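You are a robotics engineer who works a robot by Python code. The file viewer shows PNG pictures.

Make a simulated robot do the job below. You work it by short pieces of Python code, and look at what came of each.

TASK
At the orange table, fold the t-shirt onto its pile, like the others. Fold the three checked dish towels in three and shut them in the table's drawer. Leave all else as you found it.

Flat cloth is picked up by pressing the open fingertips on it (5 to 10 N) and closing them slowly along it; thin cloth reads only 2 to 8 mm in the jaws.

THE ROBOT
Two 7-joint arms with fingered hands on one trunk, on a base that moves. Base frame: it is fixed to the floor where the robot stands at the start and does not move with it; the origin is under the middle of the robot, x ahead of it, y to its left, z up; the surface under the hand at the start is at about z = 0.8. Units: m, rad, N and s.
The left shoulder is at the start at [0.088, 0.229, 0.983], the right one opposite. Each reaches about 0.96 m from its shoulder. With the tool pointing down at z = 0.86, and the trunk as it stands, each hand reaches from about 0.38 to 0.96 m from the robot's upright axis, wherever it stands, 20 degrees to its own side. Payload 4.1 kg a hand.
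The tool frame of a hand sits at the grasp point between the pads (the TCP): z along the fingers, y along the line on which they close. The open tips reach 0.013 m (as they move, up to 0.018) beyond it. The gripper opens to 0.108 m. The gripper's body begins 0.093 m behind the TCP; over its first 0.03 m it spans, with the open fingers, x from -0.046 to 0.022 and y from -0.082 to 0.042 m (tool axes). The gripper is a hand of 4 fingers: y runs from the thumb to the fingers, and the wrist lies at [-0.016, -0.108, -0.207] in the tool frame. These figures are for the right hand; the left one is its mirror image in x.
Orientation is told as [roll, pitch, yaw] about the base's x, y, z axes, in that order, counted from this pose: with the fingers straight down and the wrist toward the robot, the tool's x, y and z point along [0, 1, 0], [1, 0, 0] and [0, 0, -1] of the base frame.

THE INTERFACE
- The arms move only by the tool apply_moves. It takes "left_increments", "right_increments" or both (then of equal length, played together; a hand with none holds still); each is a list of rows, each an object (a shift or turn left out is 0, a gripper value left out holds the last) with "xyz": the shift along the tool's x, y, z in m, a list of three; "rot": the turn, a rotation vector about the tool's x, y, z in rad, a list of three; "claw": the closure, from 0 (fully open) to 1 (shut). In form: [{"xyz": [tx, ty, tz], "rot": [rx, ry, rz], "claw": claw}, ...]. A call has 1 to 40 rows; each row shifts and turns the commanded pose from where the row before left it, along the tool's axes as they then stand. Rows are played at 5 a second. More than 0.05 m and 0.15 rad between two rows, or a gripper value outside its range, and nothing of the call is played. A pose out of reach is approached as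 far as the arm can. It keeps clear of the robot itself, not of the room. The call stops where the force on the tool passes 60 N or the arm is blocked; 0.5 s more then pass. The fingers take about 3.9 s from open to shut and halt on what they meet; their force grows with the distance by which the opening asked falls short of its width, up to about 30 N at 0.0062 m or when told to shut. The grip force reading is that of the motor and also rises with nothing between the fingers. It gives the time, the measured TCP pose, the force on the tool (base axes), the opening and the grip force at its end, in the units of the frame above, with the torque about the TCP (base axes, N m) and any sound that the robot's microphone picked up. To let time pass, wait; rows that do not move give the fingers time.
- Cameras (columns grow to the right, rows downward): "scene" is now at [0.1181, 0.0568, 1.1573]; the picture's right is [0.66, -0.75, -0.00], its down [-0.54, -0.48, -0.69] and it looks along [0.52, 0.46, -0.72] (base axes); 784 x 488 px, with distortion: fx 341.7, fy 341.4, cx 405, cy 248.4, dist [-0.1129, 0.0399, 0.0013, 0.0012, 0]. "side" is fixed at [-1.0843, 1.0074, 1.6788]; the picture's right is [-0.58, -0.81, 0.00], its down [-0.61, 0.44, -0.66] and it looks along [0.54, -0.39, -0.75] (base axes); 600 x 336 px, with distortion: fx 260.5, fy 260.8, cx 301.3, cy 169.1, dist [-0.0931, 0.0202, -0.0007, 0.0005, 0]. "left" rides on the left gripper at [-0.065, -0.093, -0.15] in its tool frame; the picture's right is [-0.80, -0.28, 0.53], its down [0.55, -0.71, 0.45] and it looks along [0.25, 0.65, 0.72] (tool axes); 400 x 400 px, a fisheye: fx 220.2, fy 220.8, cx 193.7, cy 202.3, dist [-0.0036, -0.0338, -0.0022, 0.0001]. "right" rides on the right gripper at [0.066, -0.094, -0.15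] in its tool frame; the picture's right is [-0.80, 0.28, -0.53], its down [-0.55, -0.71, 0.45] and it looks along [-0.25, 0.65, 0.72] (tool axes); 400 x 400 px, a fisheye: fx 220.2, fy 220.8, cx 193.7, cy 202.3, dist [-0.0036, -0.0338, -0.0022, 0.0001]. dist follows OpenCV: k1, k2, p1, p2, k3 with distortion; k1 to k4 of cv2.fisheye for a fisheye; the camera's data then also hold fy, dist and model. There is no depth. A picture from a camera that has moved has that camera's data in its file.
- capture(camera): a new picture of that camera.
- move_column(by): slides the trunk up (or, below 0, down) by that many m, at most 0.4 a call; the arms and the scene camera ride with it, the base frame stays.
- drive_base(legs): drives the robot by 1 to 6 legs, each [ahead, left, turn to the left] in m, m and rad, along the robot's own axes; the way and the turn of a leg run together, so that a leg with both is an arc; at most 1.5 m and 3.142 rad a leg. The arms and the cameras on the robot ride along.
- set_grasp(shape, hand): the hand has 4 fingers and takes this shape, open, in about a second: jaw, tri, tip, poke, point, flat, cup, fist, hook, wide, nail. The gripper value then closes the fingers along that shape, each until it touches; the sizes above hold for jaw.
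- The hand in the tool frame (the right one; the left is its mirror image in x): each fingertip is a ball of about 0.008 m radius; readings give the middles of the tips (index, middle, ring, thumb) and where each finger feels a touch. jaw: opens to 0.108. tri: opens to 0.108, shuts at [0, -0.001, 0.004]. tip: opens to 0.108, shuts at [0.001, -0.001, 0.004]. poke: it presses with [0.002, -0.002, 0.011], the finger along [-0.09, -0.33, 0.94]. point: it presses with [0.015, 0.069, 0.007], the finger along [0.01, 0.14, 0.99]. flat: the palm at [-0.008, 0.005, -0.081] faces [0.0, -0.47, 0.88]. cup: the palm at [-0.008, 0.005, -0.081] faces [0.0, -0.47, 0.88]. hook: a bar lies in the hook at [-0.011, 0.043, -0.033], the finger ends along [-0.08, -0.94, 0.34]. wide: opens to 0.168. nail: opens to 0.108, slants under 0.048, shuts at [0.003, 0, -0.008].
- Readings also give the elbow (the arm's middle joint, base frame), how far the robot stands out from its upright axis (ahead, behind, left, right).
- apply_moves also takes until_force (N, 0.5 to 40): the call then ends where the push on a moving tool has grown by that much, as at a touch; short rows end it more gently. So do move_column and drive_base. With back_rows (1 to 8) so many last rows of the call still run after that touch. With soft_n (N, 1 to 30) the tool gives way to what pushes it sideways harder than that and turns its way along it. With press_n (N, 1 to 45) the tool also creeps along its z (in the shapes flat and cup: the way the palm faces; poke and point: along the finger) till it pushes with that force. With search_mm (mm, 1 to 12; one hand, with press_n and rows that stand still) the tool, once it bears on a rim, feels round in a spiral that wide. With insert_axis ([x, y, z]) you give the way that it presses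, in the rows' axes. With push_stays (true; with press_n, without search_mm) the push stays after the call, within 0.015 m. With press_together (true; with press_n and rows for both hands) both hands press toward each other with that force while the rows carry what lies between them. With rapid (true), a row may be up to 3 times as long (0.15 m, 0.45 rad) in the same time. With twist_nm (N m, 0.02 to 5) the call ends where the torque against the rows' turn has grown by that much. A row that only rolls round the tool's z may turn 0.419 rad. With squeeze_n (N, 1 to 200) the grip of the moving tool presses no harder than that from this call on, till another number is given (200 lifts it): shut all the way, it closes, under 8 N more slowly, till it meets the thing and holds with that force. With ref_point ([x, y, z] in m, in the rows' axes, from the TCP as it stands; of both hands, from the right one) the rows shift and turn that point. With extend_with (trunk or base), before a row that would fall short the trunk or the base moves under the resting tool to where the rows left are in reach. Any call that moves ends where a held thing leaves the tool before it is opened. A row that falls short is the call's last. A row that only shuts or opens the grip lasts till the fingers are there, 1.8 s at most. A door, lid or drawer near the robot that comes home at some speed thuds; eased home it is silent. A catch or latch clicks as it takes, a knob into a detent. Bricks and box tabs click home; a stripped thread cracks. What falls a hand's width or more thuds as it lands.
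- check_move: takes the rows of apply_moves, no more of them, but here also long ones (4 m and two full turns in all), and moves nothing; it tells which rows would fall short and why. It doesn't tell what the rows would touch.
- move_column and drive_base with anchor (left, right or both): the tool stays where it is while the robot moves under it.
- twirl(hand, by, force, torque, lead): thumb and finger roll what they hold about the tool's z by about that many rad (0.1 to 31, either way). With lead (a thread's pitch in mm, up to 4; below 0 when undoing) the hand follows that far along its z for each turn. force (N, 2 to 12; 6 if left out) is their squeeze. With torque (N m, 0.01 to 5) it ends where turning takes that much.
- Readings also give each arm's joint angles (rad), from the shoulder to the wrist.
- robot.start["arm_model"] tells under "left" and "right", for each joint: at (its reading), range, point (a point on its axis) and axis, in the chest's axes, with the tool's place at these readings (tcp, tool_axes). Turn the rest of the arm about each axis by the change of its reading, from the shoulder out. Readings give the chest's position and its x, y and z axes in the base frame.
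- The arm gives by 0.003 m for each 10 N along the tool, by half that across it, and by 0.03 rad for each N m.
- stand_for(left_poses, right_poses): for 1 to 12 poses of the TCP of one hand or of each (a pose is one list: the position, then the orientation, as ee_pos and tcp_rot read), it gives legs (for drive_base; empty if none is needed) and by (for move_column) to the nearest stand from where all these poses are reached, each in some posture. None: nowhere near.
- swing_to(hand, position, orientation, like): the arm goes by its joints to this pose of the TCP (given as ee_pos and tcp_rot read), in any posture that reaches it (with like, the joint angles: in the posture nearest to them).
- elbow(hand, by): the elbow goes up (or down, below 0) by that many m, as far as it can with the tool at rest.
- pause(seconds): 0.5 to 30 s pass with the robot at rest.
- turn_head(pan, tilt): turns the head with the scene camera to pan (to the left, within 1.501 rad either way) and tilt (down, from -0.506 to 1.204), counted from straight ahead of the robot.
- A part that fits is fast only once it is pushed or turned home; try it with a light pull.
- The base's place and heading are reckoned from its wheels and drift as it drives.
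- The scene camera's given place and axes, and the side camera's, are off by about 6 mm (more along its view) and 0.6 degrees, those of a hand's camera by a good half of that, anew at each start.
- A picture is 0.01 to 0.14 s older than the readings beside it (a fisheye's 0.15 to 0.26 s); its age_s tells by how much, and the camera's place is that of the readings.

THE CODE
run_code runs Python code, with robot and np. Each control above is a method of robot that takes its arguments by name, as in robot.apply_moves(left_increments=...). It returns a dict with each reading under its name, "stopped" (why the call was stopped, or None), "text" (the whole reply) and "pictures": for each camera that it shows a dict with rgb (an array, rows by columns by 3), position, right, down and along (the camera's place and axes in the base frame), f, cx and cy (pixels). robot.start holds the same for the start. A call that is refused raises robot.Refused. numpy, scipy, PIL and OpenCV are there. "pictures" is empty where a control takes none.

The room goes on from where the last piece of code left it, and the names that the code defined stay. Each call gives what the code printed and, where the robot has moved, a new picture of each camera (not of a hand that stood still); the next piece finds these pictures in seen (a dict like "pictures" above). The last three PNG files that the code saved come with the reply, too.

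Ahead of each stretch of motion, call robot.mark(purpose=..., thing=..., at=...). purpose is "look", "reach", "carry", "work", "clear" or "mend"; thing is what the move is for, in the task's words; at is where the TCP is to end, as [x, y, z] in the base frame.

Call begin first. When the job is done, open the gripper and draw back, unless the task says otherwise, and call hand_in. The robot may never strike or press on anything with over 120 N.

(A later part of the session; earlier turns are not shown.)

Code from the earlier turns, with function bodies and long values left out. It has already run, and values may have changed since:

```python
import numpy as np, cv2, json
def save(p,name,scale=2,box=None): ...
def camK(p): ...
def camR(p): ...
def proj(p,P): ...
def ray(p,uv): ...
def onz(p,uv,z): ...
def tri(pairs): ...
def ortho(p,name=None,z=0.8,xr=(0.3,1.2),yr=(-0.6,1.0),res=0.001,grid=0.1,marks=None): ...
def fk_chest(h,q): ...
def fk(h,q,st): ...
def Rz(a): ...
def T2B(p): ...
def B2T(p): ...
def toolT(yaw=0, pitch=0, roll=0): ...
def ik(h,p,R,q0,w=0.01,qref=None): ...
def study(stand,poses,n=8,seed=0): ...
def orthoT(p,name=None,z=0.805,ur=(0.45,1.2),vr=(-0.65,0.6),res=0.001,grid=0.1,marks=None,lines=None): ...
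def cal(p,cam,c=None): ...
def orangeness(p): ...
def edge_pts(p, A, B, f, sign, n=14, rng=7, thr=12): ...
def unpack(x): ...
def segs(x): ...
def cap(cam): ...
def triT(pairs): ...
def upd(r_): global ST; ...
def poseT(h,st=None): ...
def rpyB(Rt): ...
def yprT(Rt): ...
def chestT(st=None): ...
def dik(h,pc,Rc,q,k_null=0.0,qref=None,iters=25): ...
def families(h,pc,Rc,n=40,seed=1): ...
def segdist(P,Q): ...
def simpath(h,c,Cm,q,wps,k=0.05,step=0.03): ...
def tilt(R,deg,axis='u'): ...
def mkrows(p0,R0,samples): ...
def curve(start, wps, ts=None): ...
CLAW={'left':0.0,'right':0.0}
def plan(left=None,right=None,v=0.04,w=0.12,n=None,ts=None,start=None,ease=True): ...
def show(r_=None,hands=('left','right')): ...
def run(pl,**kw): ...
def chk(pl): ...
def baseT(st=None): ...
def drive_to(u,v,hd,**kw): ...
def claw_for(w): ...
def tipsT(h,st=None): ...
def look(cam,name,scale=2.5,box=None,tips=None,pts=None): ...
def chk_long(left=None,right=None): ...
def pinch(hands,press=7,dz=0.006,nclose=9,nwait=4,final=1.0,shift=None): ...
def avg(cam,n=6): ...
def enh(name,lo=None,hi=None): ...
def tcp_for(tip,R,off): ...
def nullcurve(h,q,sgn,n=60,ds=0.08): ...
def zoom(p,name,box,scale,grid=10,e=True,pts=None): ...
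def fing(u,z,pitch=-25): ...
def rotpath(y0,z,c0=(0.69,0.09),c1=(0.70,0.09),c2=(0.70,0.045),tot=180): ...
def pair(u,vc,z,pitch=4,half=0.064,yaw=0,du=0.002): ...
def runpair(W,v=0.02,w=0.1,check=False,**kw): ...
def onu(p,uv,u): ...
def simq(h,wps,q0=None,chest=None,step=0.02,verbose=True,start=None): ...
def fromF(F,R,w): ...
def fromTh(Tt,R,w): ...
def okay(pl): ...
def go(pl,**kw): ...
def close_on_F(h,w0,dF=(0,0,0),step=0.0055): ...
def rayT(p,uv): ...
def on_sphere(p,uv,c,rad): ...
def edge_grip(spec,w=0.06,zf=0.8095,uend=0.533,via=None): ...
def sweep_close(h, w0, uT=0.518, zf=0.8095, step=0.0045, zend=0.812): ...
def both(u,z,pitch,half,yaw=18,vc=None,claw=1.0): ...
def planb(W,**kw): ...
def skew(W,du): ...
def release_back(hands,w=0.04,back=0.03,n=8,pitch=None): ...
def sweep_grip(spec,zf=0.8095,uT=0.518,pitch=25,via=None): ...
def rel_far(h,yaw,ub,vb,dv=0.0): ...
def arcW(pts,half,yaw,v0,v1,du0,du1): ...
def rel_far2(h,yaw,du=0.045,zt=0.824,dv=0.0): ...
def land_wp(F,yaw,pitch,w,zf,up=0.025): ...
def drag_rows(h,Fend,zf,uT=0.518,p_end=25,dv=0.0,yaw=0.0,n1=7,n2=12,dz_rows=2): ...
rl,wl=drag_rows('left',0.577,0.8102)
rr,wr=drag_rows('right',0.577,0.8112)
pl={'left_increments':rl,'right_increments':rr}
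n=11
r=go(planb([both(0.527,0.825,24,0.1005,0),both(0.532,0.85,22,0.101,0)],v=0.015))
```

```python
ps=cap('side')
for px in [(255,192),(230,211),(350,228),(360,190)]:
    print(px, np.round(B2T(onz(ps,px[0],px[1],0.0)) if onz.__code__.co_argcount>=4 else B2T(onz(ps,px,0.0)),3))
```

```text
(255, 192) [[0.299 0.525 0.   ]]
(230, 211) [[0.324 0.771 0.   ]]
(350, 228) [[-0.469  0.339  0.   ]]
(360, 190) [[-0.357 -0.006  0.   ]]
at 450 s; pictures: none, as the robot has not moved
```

```python
robot.mark(purpose='carry',thing='red checked dish towel',at=list(T2B([0.615,-0.01,0.93])))
r=go(planb([both(0.565,0.888,20,0.101,0),both(0.615,0.93,18,0.101,0)],v=0.022)); show(r,['left','right'])
```

```text
t 452.3 stopped: None
  left [ 0.6152 -0.0095  0.9304] [ 0.1 17.9 -0. ] w 0.0 gf 30.1 F [-0.8, -3.5, -1.5] elb [0.34 0.3  1.22] q [ 1.23  1.3  -1.78  2.37  0.05 -1.18  1.92]
  right [ 0.6146 -0.2112  0.9299] [ 0.  18.3 -0.3] w 0.0 gf 30.6 F [-1.5, 3.6, -3.6] elb [ 0.45 -0.56  1.01] q [ 1.    0.41 -1.31  2.09  0.09 -1.83  1.59]
    left joints allow a turn about the tool's z of : [6.283, -1.222]
    right joints allow a turn about the tool's z of : [0.175, -1.745]
at 452 s; pictures: scene, right, left, side
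```

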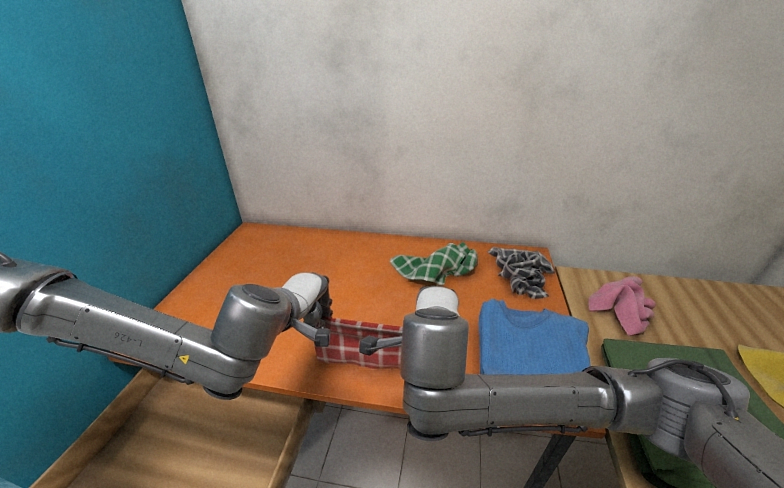

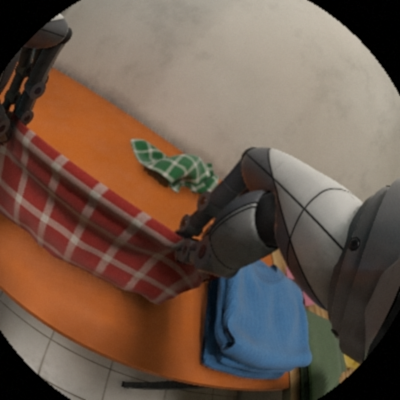

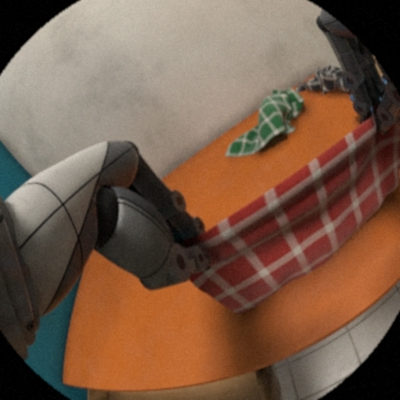

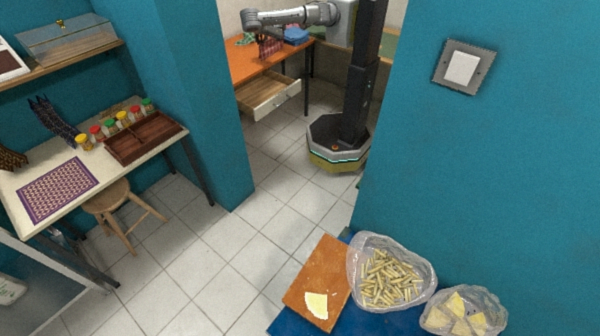

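```python
def drive_path(pts,hd=0.0,**kw):
    (u0,v0),h0=baseT(); legs=[]; cur=np.array([u0,v0]); h=h0
    for i,(u,v) in enumerate(pts):
        dh=np.radians(hd-h) if i==0 else 0.0
        d=Rz(-np.radians(h))[:2,:2]@(np.array([u,v])-cur)
        if abs(dh)>1e-3:
            A=np.array([[np.sin(dh),-(1-np.cos(dh))],[1-np.cos(dh),np.sin(dh)]])/dh; d=np.linalg.solve(A,d)
        legs.append([float(d[0]),float(d[1]),float(dh)]); cur=np.array([u,v]); h=h+np.degrees(dh)
    return upd(robot.drive_base(legs=legs,**kw))
print(baseT())
robot.mark(purpose='carry',thing='red checked dish towel',at=list(T2B([0.44,0.33,0.93])))
r=drive_path([(-0.135,-0.10),(-0.135,0.09)],hd=baseT()[1]); show(r); print(baseT())
```

```text
(array([ 0.0362, -0.2498]), np.float64(0.25955073587236865))
t 455.9 stopped: None
  left [0.448  0.3214 0.9306] [ 0.7 18.  -0.1] w 0.0 gf 30.0 F [-1.2, -3.6, -1.5] elb [0.17 0.63 1.22] q [ 1.23  1.3  -1.78  2.37  0.05 -1.18  1.92]
  right [0.4501 0.1199 0.9299] [ 0.6 18.1 -0.2] w 0.0 gf 29.9 F [-1.9, 3.7, -2.7] elb [ 0.29 -0.23  1.01] q [ 1.    0.41 -1.3   2.09  0.09 -1.83  1.59]
(array([-0.1316,  0.0762]), np.float64(0.9471000900293571))
at 456 s; pictures: scene, right, left, side
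```

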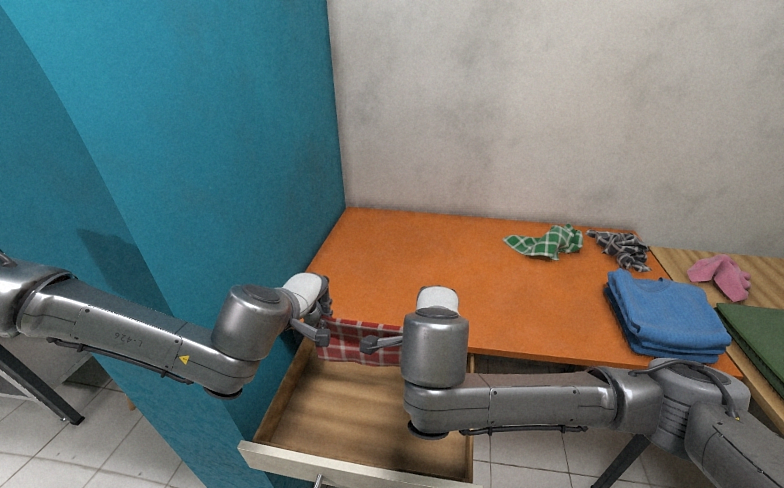

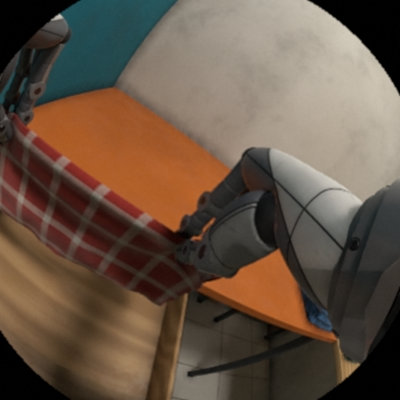

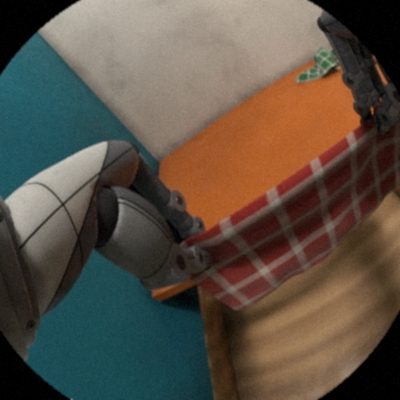

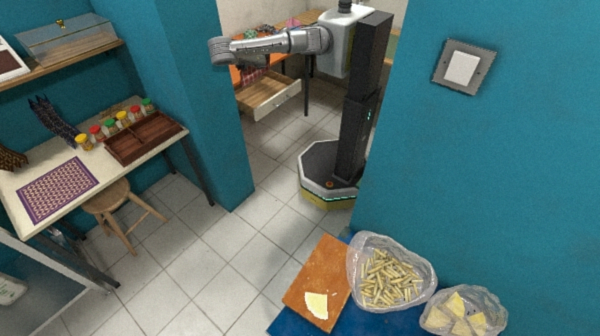

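```python
pa=avg('scene',4)
orthoT(pa,'o.png',z=0.801,ur=(0.15,1.2),vr=(-0.65,0.6),res=0.0012,grid=0.05)
orthoT(pa,'o2.png',z=0.765,ur=(0.15,0.65),vr=(-0.1,0.6),res=0.0007,grid=0.05)
VC=0.226
W=[both(0.475,0.865,19,0.0995,0),both(0.482,0.815,20,0.0995,0),both(0.455,0.778,19,0.0995,0),both(0.42,0.746,17,0.0995,0),both(0.39,0.729,16,0.0995,0)]
simq('left',[w_[0] for w_ in W]); simq('right',[w_[1] for w_ in W])
print(okay(planb(W,v=0.02)))
```

```text
left [0.475 0.326 0.865] err 0.000 q [ 1.08  1.21 -1.75  2.18 -0.08 -1.09  1.95] elb [0.18 0.62 1.16] max elb v(u>.25) -9.00
left [0.482 0.326 0.815] err 0.000 q [ 0.98  1.13 -1.72  2.05 -0.19 -1.06  1.99] elb [0.18 0.62 1.12] max elb v(u>.25) -9.00
left [0.455 0.326 0.778] err 0.000 q [ 0.88  1.11 -1.72  2.04 -0.27 -1.08  2.  ] elb [0.17 0.62 1.09] max elb v(u>.25) -9.00
left [0.42  0.326 0.746] err 0.000 q [ 0.79  1.1  -1.71  2.05 -0.33 -1.1   2.01] elb [0.15 0.62 1.07] max elb v(u>.25) -9.00
left [0.39  0.326 0.729] err 0.000 q [ 0.72  1.09 -1.7   2.07 -0.38 -1.13  2.01] elb [0.14 0.62 1.06] max elb v(u>.25) -9.00
right [0.475 0.126 0.865] err 0.000 q [ 0.93  0.39 -1.36  1.92 -0.02 -1.67  1.61] elb [ 0.28 -0.22  0.98] max elb v(u>.25) -0.22
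right [0.482 0.126 0.815] err 0.000 q [ 0.86  0.37 -1.4   1.8  -0.11 -1.56  1.65] elb [ 0.26 -0.22  0.96] max elb v(u>.25) -0.22
right [0.455 0.126 0.778] err 0.000 q [ 0.79  0.35 -1.44  1.79 -0.17 -1.55  1.67] elb [ 0.24 -0.22  0.94] max elb v(u>.25) -0.22
right [0.42  0.126 0.746] err 0.000 q [ 0.72  0.33 -1.47  1.79 -0.22 -1.57  1.68] elb [ 0.22 -0.22  0.91] max elb v(u>.25) -9.00
right [0.39  0.126 0.729] err 0.000 q [ 0.65  0.32 -1.49  1.81 -0.27 -1.59  1.68] elb [ 0.2  -0.22  0.9 ] max elb v(u>.25) -9.00
True
at 457 s; pictures: scene, side, o.png, o2.png
```

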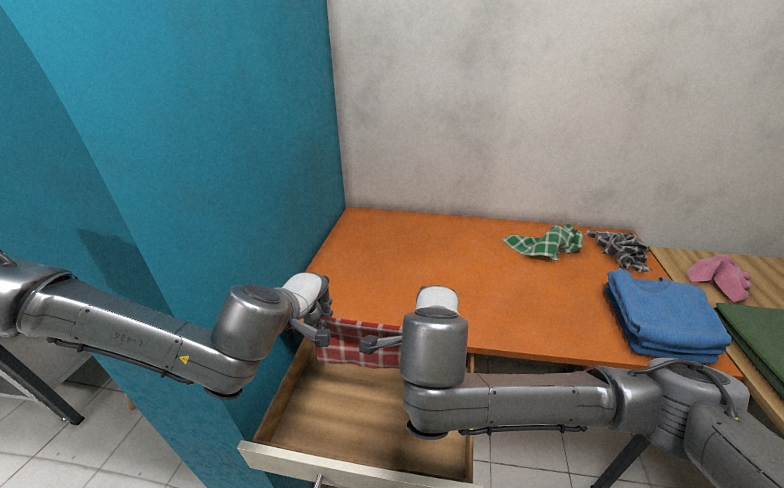

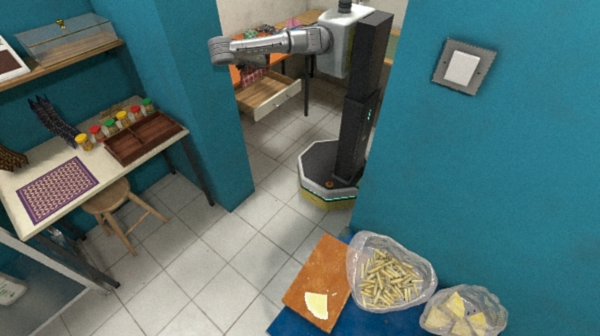

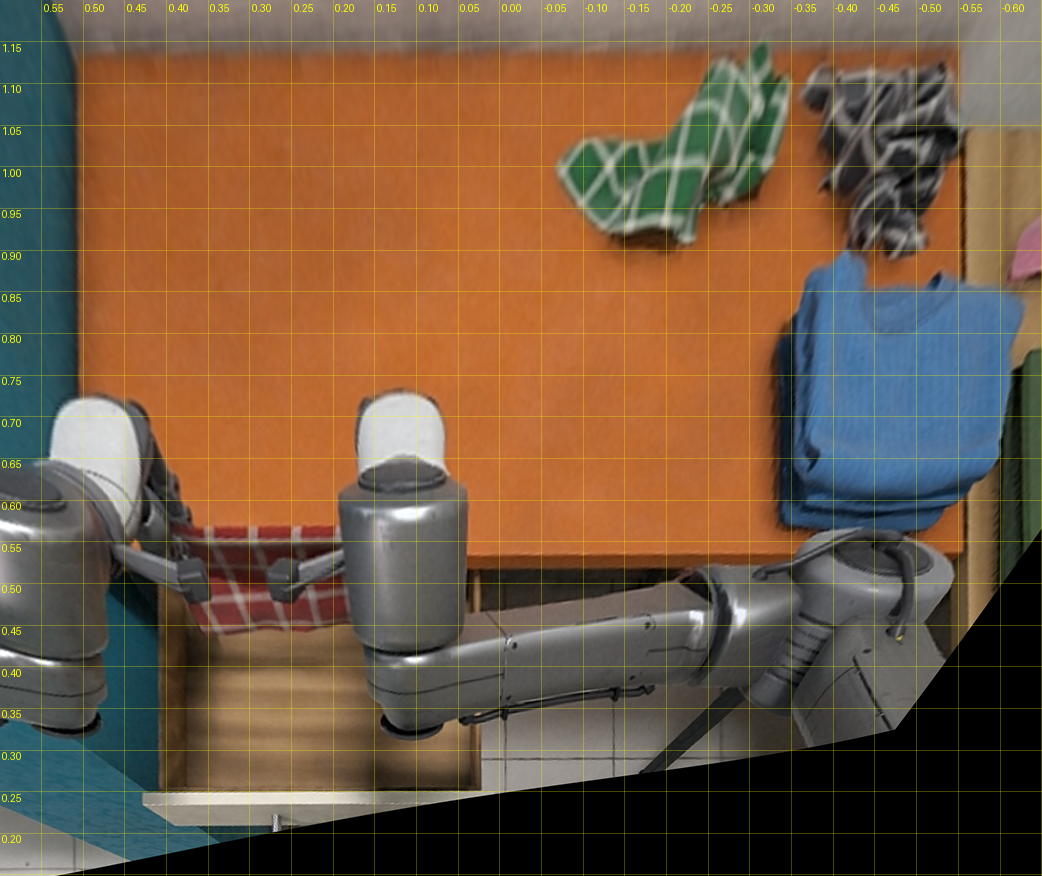

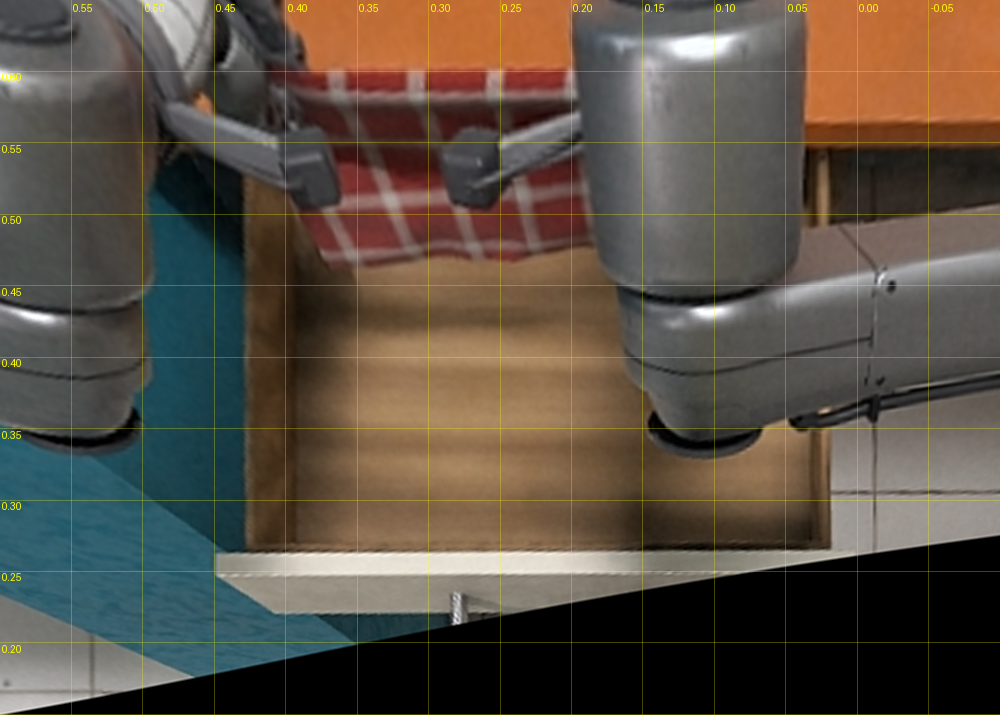

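```python
pl_=avg('left',3); pr_=avg('right',3)
zoom(pl_,'l.png',(160,100,400,340),4); zoom(pr_,'r.png',(0,100,240,340),4); zoom(pa,'s.png',(295,300,425,385),8)
print(B2T(pa['position']))
```

```text
[0.02   0.0954 1.4092]
at 457 s; pictures: l.png, r.png, s.png
```

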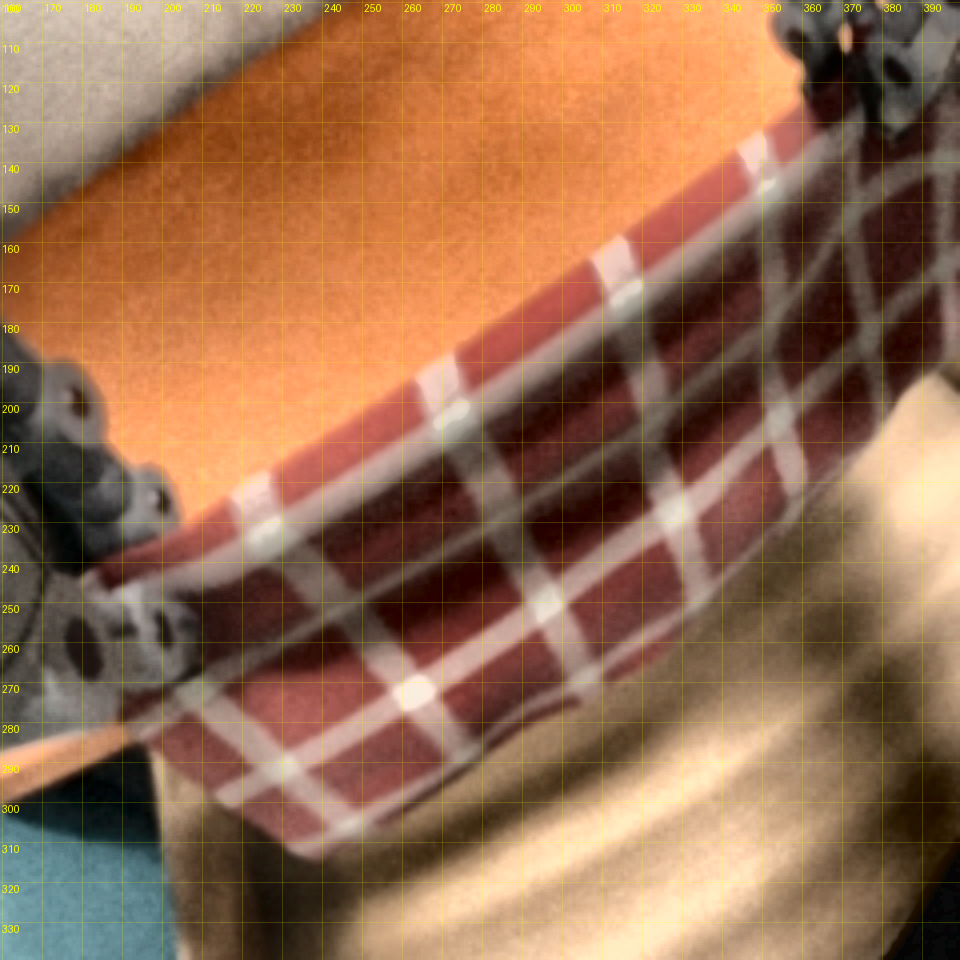

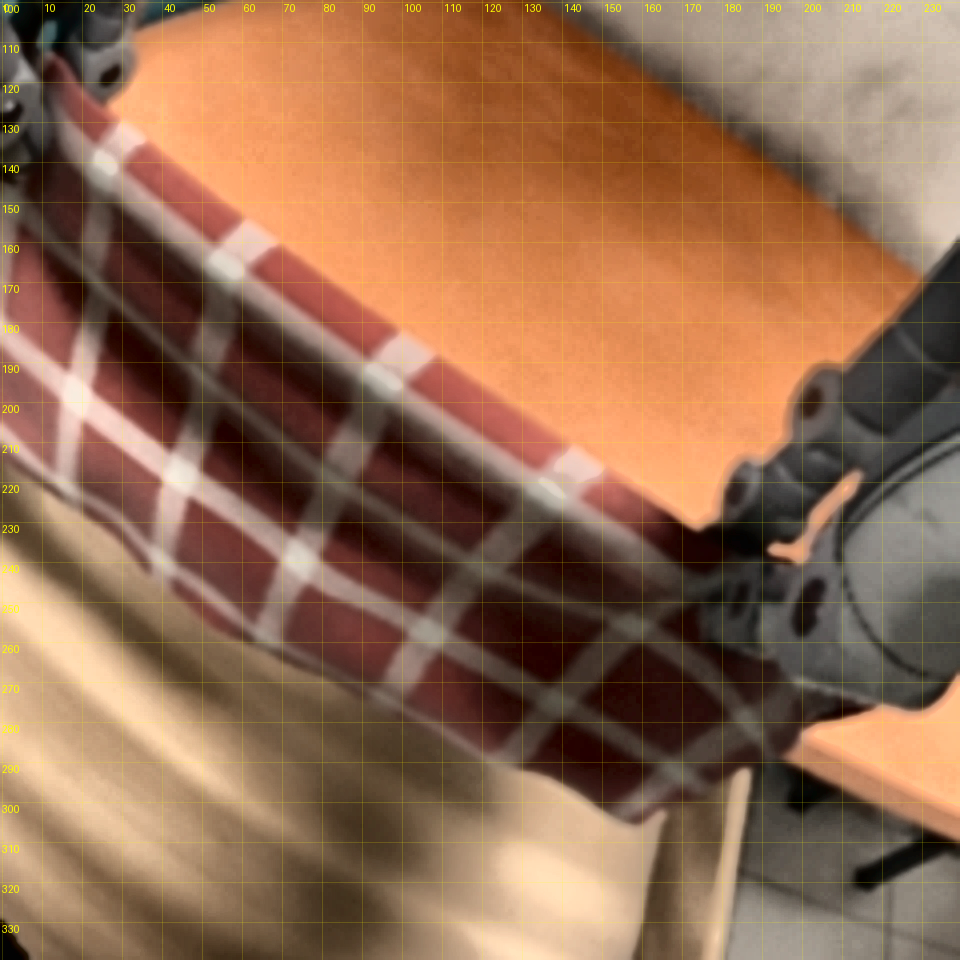

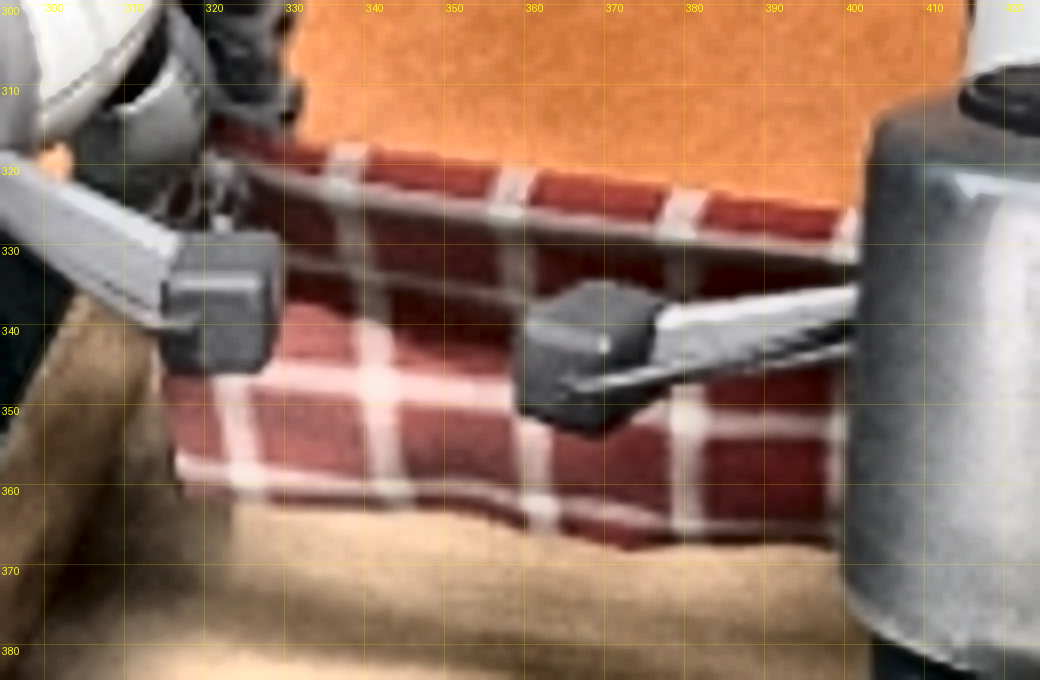

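```python
print(triT([(pl_,(245,306)),(pa,(325,360))]))
print(triT([(pl_,(305,269)),(pa,(362,363)),(pr_,(39,239))]))
print(triT([(pl_,(335,248)),(pa,(380,365)),(pr_,(66,259))]))
print(triT([(pl_,(296,250)),(pr_,(44,217))]))
print(triT([(pl_,(272,203)),(pr_,(55,165)),(pa,(358,326))]))
```

```text
(array([0.4437, 0.3397, 0.8012]), array([0.0004, 0.0004]))
(array([0.4368, 0.254 , 0.8218]), array([0.0005, 0.0009, 0.0008]))
(array([0.434 , 0.2142, 0.8279]), array([0.0008, 0.0004, 0.0004]))
(array([0.4367, 0.2531, 0.8651]), array([0.0001, 0.0001]))
(array([0.4316, 0.2515, 0.9373]), array([0.0003, 0.0012, 0.001 ]))
at 457 s; pictures: none, as the robot has not moved
```

```python
VC=0.224
W=[both(0.492,0.885,20,0.0995,0),both(0.52,0.84,22,0.0995,0),both(0.492,0.813,21,0.0995,0),both(0.455,0.785,19,0.0995,0),both(0.42,0.756,17,0.0995,0),both(0.395,0.739,16,0.0995,0),both(0.382,0.732,15,0.0995,0)]
pl=planb(W,v=0.016); print(len(pl['left_increments']))
robot.mark(purpose='carry',thing='red checked dish towel',at=list(T2B(W[-1][0][0])))
r=go(pl); show(r)
zoom(avg('scene',3),'s.png',(230,320,490,488),4)
```

```text
27
t 462.6 stopped: None
  left [0.3818 0.324  0.7318] [-0.  15.1 -0.1] w 0.0 gf 30.4 F [-1.5, 0.4, -0.3] elb [0.16 0.62 1.08] q [ 0.84  1.1  -1.86  2.09 -0.37 -1.16  2.11]
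  right [0.3819 0.1246 0.7316] [ 0.2 15.2 -0. ] w 0.0 gf 29.4 F [-1.4, 3.6, -0.4] elb [ 0.21 -0.23  0.92] q [ 0.73  0.35 -1.56  1.84 -0.2  -1.62  1.77]
    left joints allow a turn about the tool's z of : [5.934, -1.047]
    right joints allow a turn about the tool's z of : [0.873, -3.665]
at 463 s; pictures: scene, right, left, side, s.png
```

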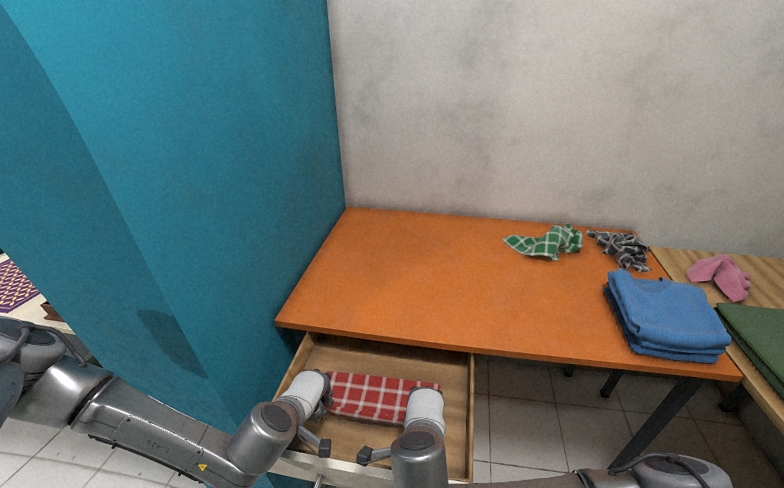

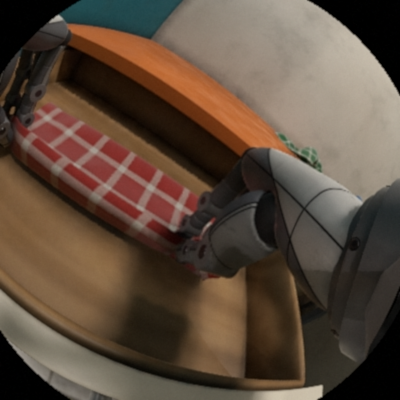

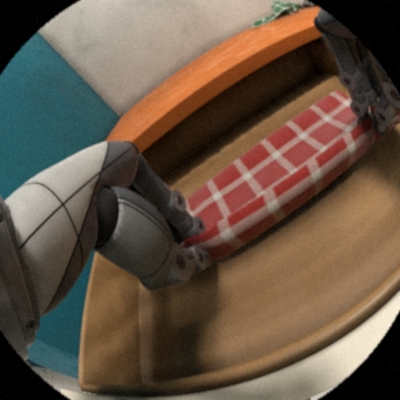

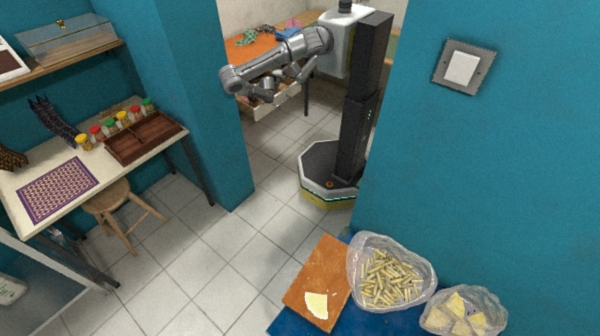

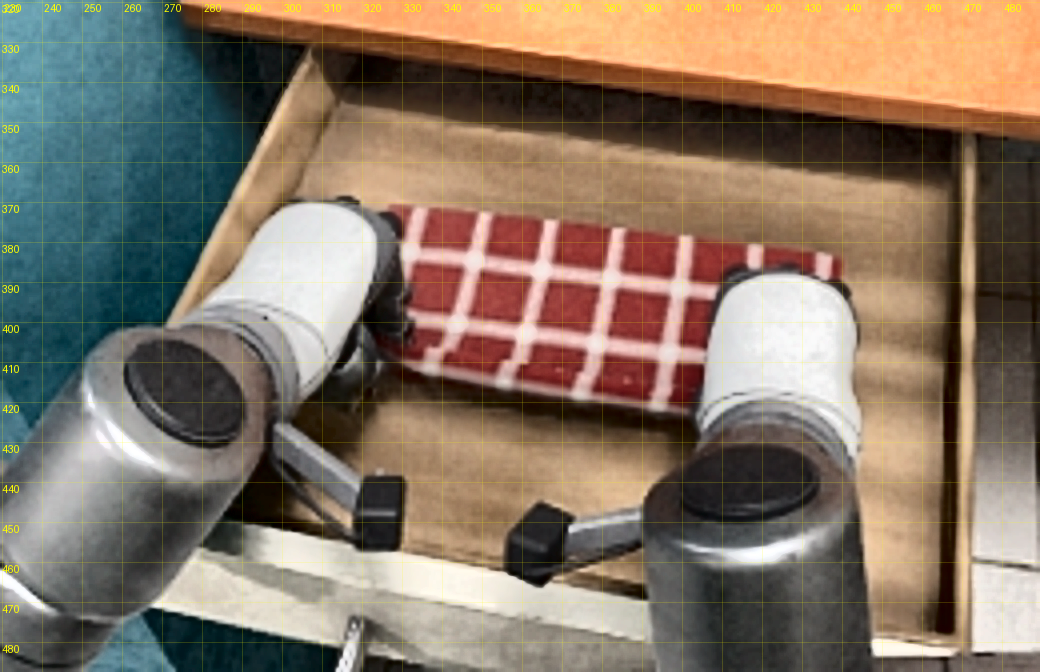

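```python
pl_=avg('left',3); pr_=avg('right',3); pa=avg('scene',3)
zoom(pl_,'l.png',(160,70,400,310),4); zoom(pr_,'r.png',(0,70,240,310),4)
for z in [0.70,0.71,0.72]:
    print(z,np.round(B2T(onz(pa,(364,387),z)),3),np.round(B2T(onz(pa,(381,389),z)),3), [np.round(proj(q,onz(pa,(364,387),z)[0])[0]) for q in (pl_,pr_)])
```

```text
0.7 [[0.457 0.264 0.7  ]] [[0.459 0.223 0.7  ]] [array([245., 182.]), array([ 91., 151.])]
0.71 [[0.451 0.261 0.71 ]] [[0.453 0.222 0.71 ]] [array([244., 178.]), array([ 93., 148.])]
0.72 [[0.445 0.259 0.72 ]] [[0.447 0.22  0.72 ]] [array([243., 173.]), array([ 95., 144.])]
at 463 s; pictures: l.png, r.png
```

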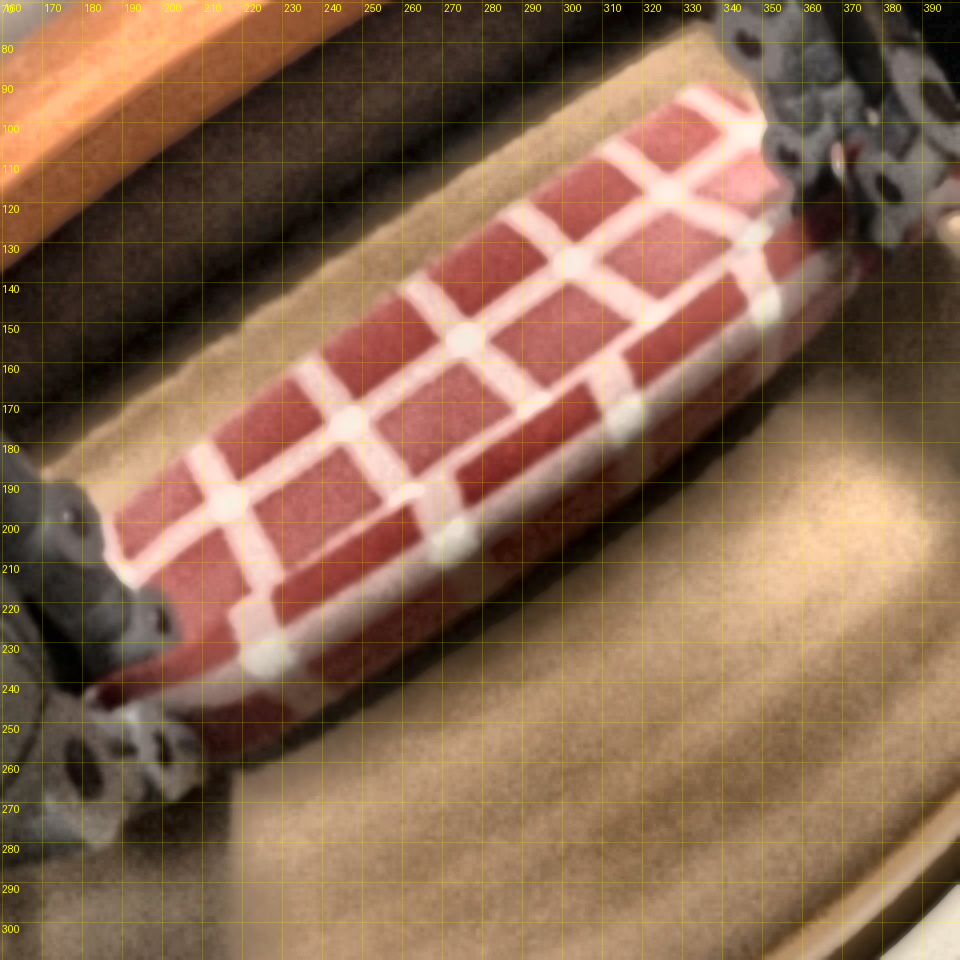

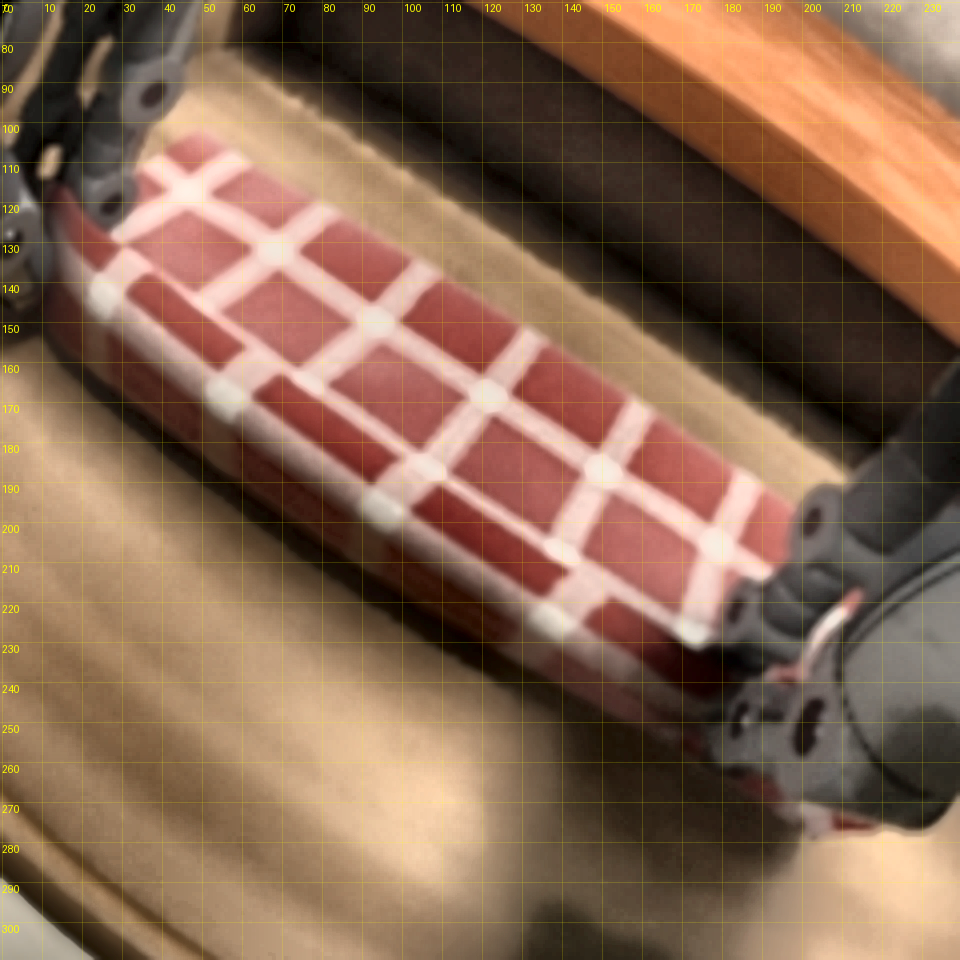

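```python
def rel_near(h,zf,yaw=0,du=0.038):
    p0,R0=poseT(h); F0=p0+R0@np.array([0,0.0075,0.004])
    def wp(u,z,p,w): return (fromF([u,F0[1],z],toolT(yaw,p),w),toolT(yaw,p),claw_for(w))
    return [wp(F0[0]-0.003,zf+0.002,14,0.018),wp(F0[0]-0.008,zf,6,0.034),wp(F0[0]-0.028,zf,0,0.037),wp(F0[0]-du,zf+0.008,-2,0.037),wp(F0[0]-du+0.004,zf+0.05,0,0.04)]
L=rel_near('left',0.726); Rr=rel_near('right',0.726)
pl=plan(left=L,right=Rr,ts=[0,.22,.44,.66,.82,1],ease=False,v=0.02); print(len(pl['left_increments']))
robot.mark(purpose='clear',thing='red checked dish towel',at=list(T2B([0.47,0.32,0.95])))
r=go(pl); show(r)
r=go(plan(left=[([0.38,0.322,0.86],toolT(0,4),claw_for(0.05)),([0.47,0.30,0.95],toolT(-5,8),claw_for(0.06))],right=[([0.38,0.12,0.86],toolT(0,4),claw_for(0.05)),([0.45,0.09,0.97],toolT(5,12),claw_for(0.06))],v=0.045)); show(r)
pa=avg('scene',3); zoom(pa,'s.png',(230,320,490,488),4)
orthoT(pa,'o2.png',z=0.71,ur=(0.2,0.62),vr=(-0.02,0.48),res=0.0005,grid=0.05)
```

```text
15
t 466.1 stopped: None
  left [0.3281 0.3241 0.7805] [-0.   0.   0.1] w 0.0384 gf 0.0 F [-1.2, -1.1, -0.2] elb [0.16 0.63 1.15] q [ 1.    1.22 -1.92  2.36  0.   -1.16  1.95]
  right [0.3287 0.1246 0.7802] [-0.2 -0.2 -0.2] w 0.0396 gf 0.0 F [0.2, 1.0, -0.3] elb [ 0.22 -0.22  0.92] q [ 0.74  0.34 -1.42  2.08  0.11 -1.83  1.66]
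    left joints allow a turn about the tool's z of : [6.109, -1.047]
    right joints allow a turn about the tool's z of : [0.175, -1.745]
t 468.0 stopped: None
  left [0.4713 0.2996 0.9497] [-4.7  7.8 -0.2] w 0.0588 gf 0.0 F [-0.7, 0.8, 1.4] elb [0.19 0.61 1.25] q [ 1.4   1.28 -1.76  2.3   0.44 -1.02  1.71]
  right [0.45   0.0898 0.971 ] [ 5.  12.1  0.2] w 0.0588 gf 0.0 F [-0.5, 0.7, -1.3] elb [ 0.29 -0.26  1.03] q [ 1.01  0.5  -1.13  2.2   0.3  -1.82  1.45]
    left joints allow a turn about the tool's z of : [1.047, -1.571]
    right joints allow a turn about the tool's z of : [1.047, -4.712]
at 468 s; pictures: scene, right, left, side, s.png, o2.png
```

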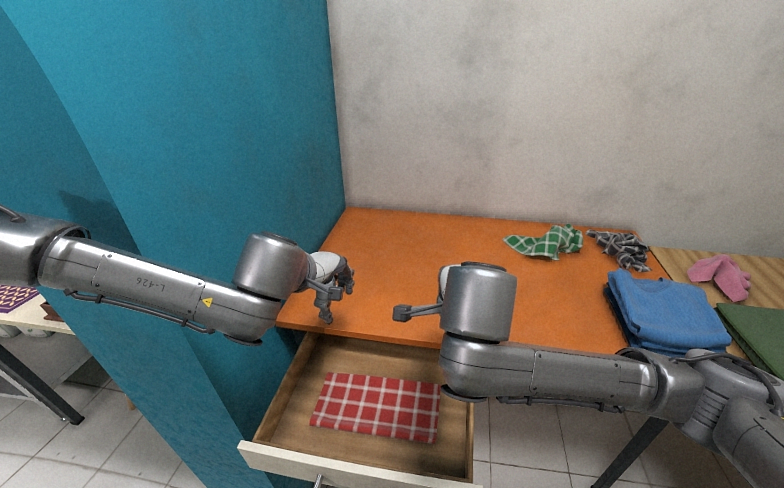

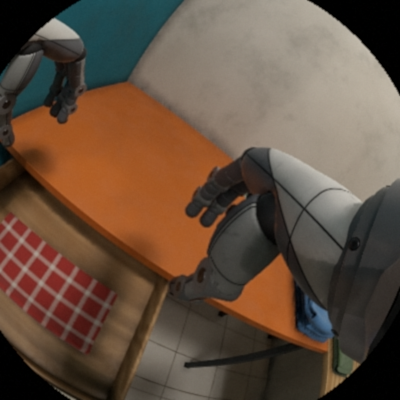

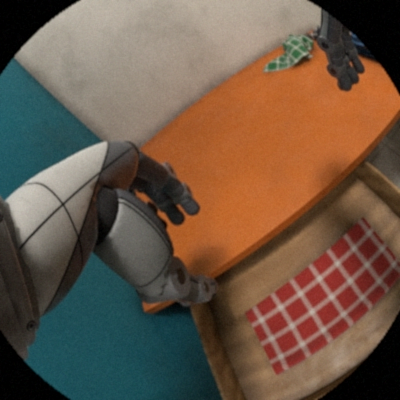

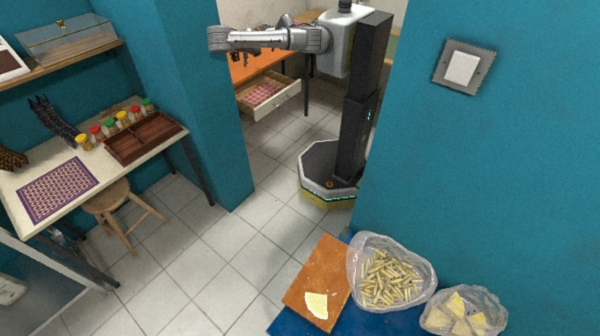

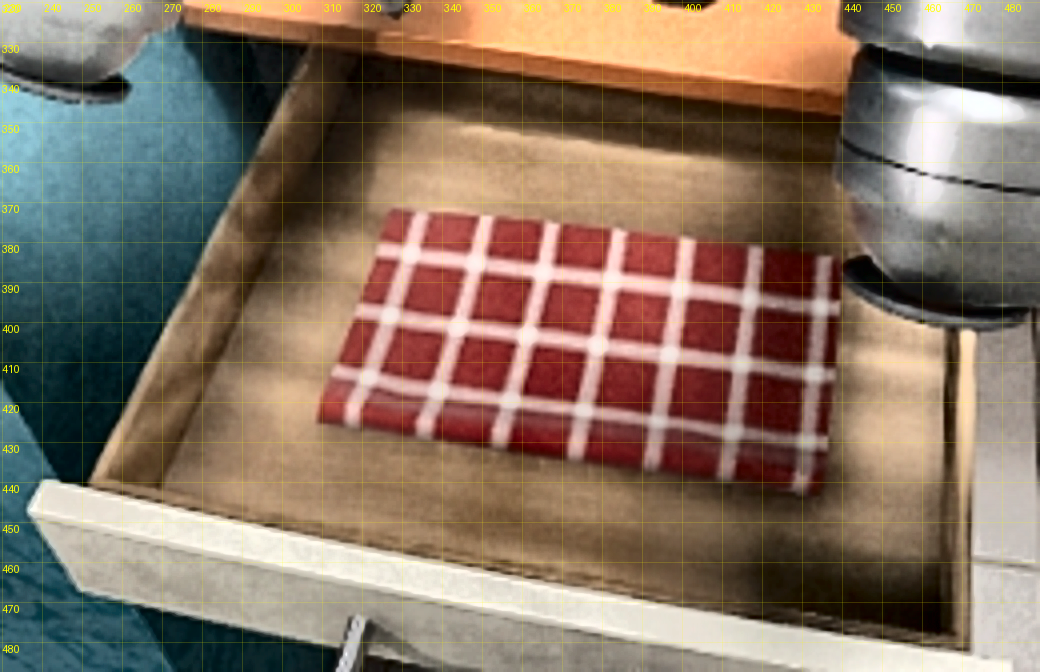

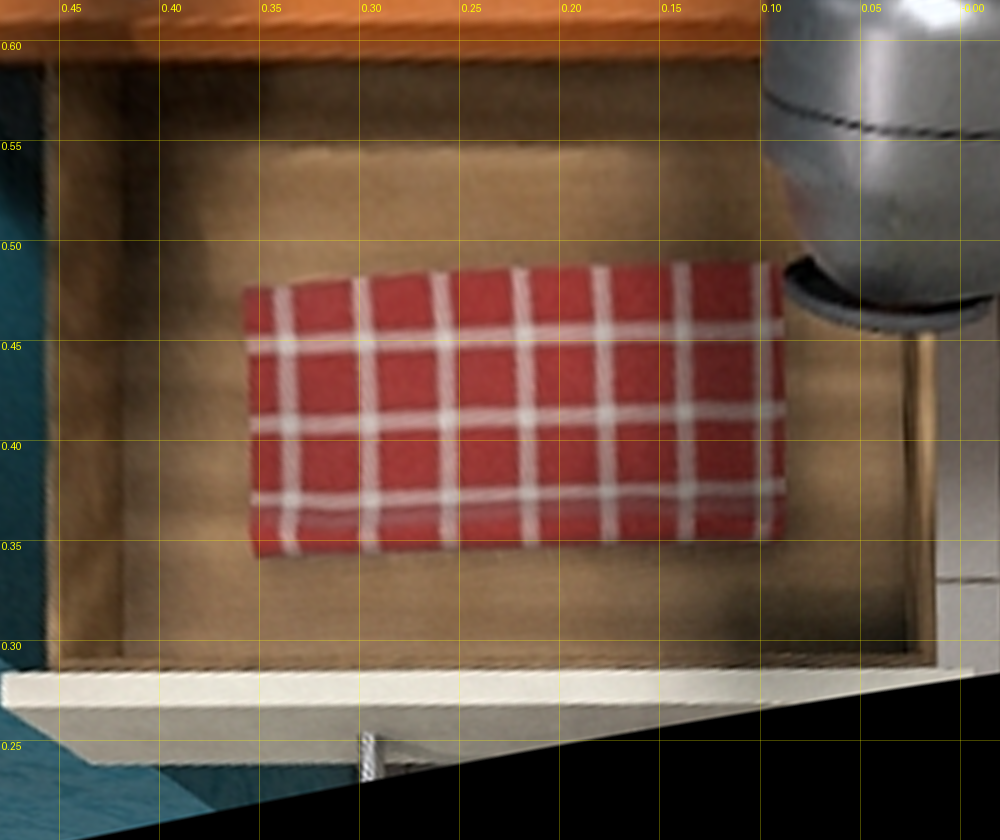

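```python
robot.mark(purpose='reach',thing='green checked dish towel',at=list(T2B([0.74,-0.03,0.95])))
r=drive_path([(-0.13,-0.14),(0.13,-0.255)],hd=0.3); show(r); print(baseT())
pa=avg('scene',5); 
orthoT(pa,'o.png',z=0.805,ur=(0.48,1.2),vr=(-0.62,0.15),res=0.0007,grid=0.05)
```

```text
t 471.9 stopped: None
  left [ 0.7317 -0.0162  0.9487] [-4.3  7.7 -0.2] w 0.0588 gf 0.0 F [-1.5, -0.2, -0.6] elb [0.45 0.3  1.25] q [ 1.4   1.28 -1.76  2.3   0.44 -1.02  1.71]
  right [ 0.7121 -0.226   0.9697] [ 5.3 12.   0.2] w 0.0588 gf 0.1 F [-0.6, 0.6, 0.8] elb [ 0.55 -0.58  1.03] q [ 1.    0.5  -1.13  2.2   0.3  -1.82  1.45]
(array([ 0.1316, -0.2471]), np.float64(1.3481705466209337))
at 472 s; pictures: scene, right, left, side, o.png
```

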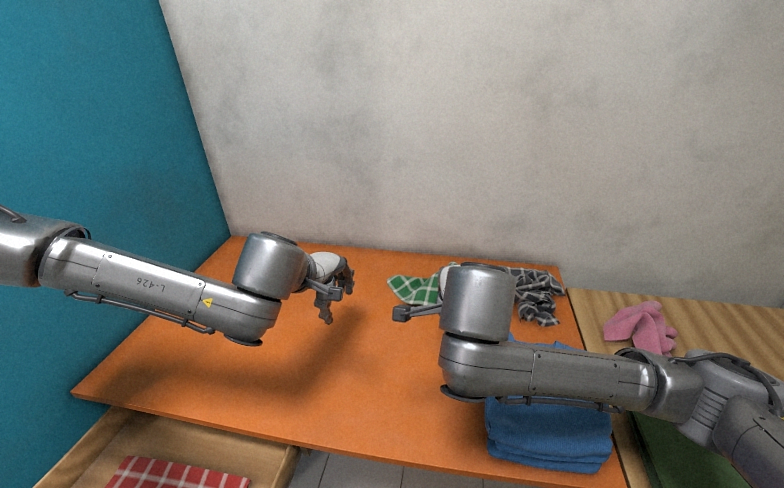

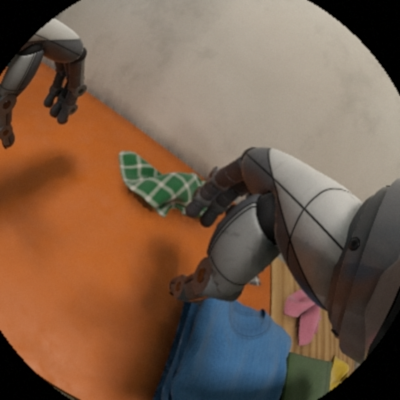

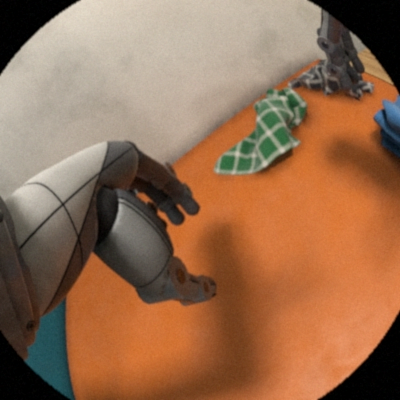

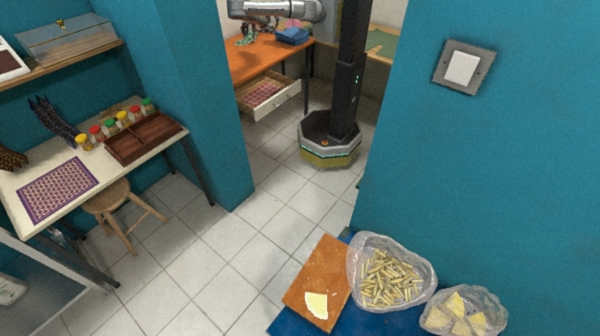

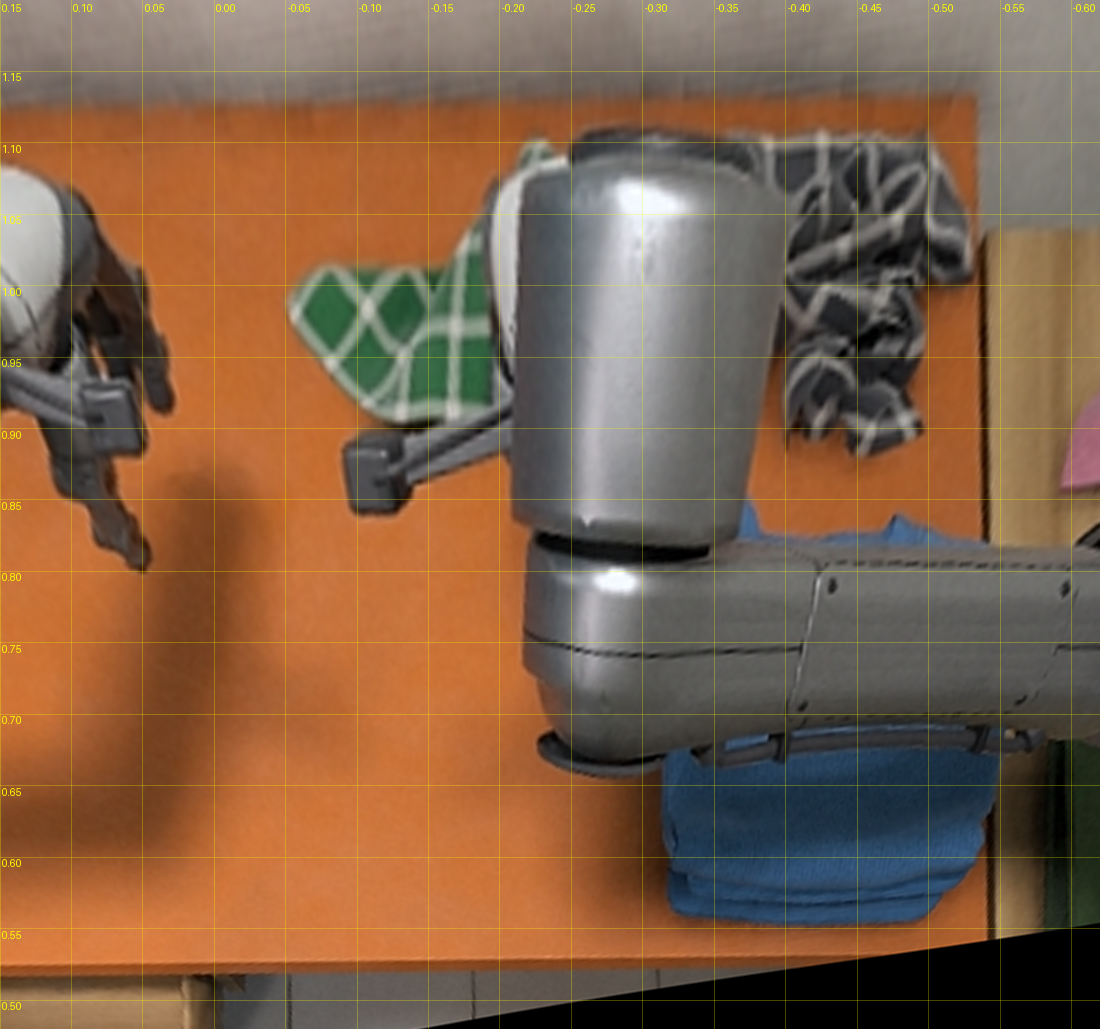

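```python
pl_=avg('left',8); pr_=avg('right',8)
zoom(pl_,'l.png',(205,70,325,190),8); zoom(pr_,'r.png',(110,135,220,230),8); zoom(pa,'s.png',(375,255,465,320),10)
```

```text
at 472 s; pictures: l.png, r.png, s.png
```

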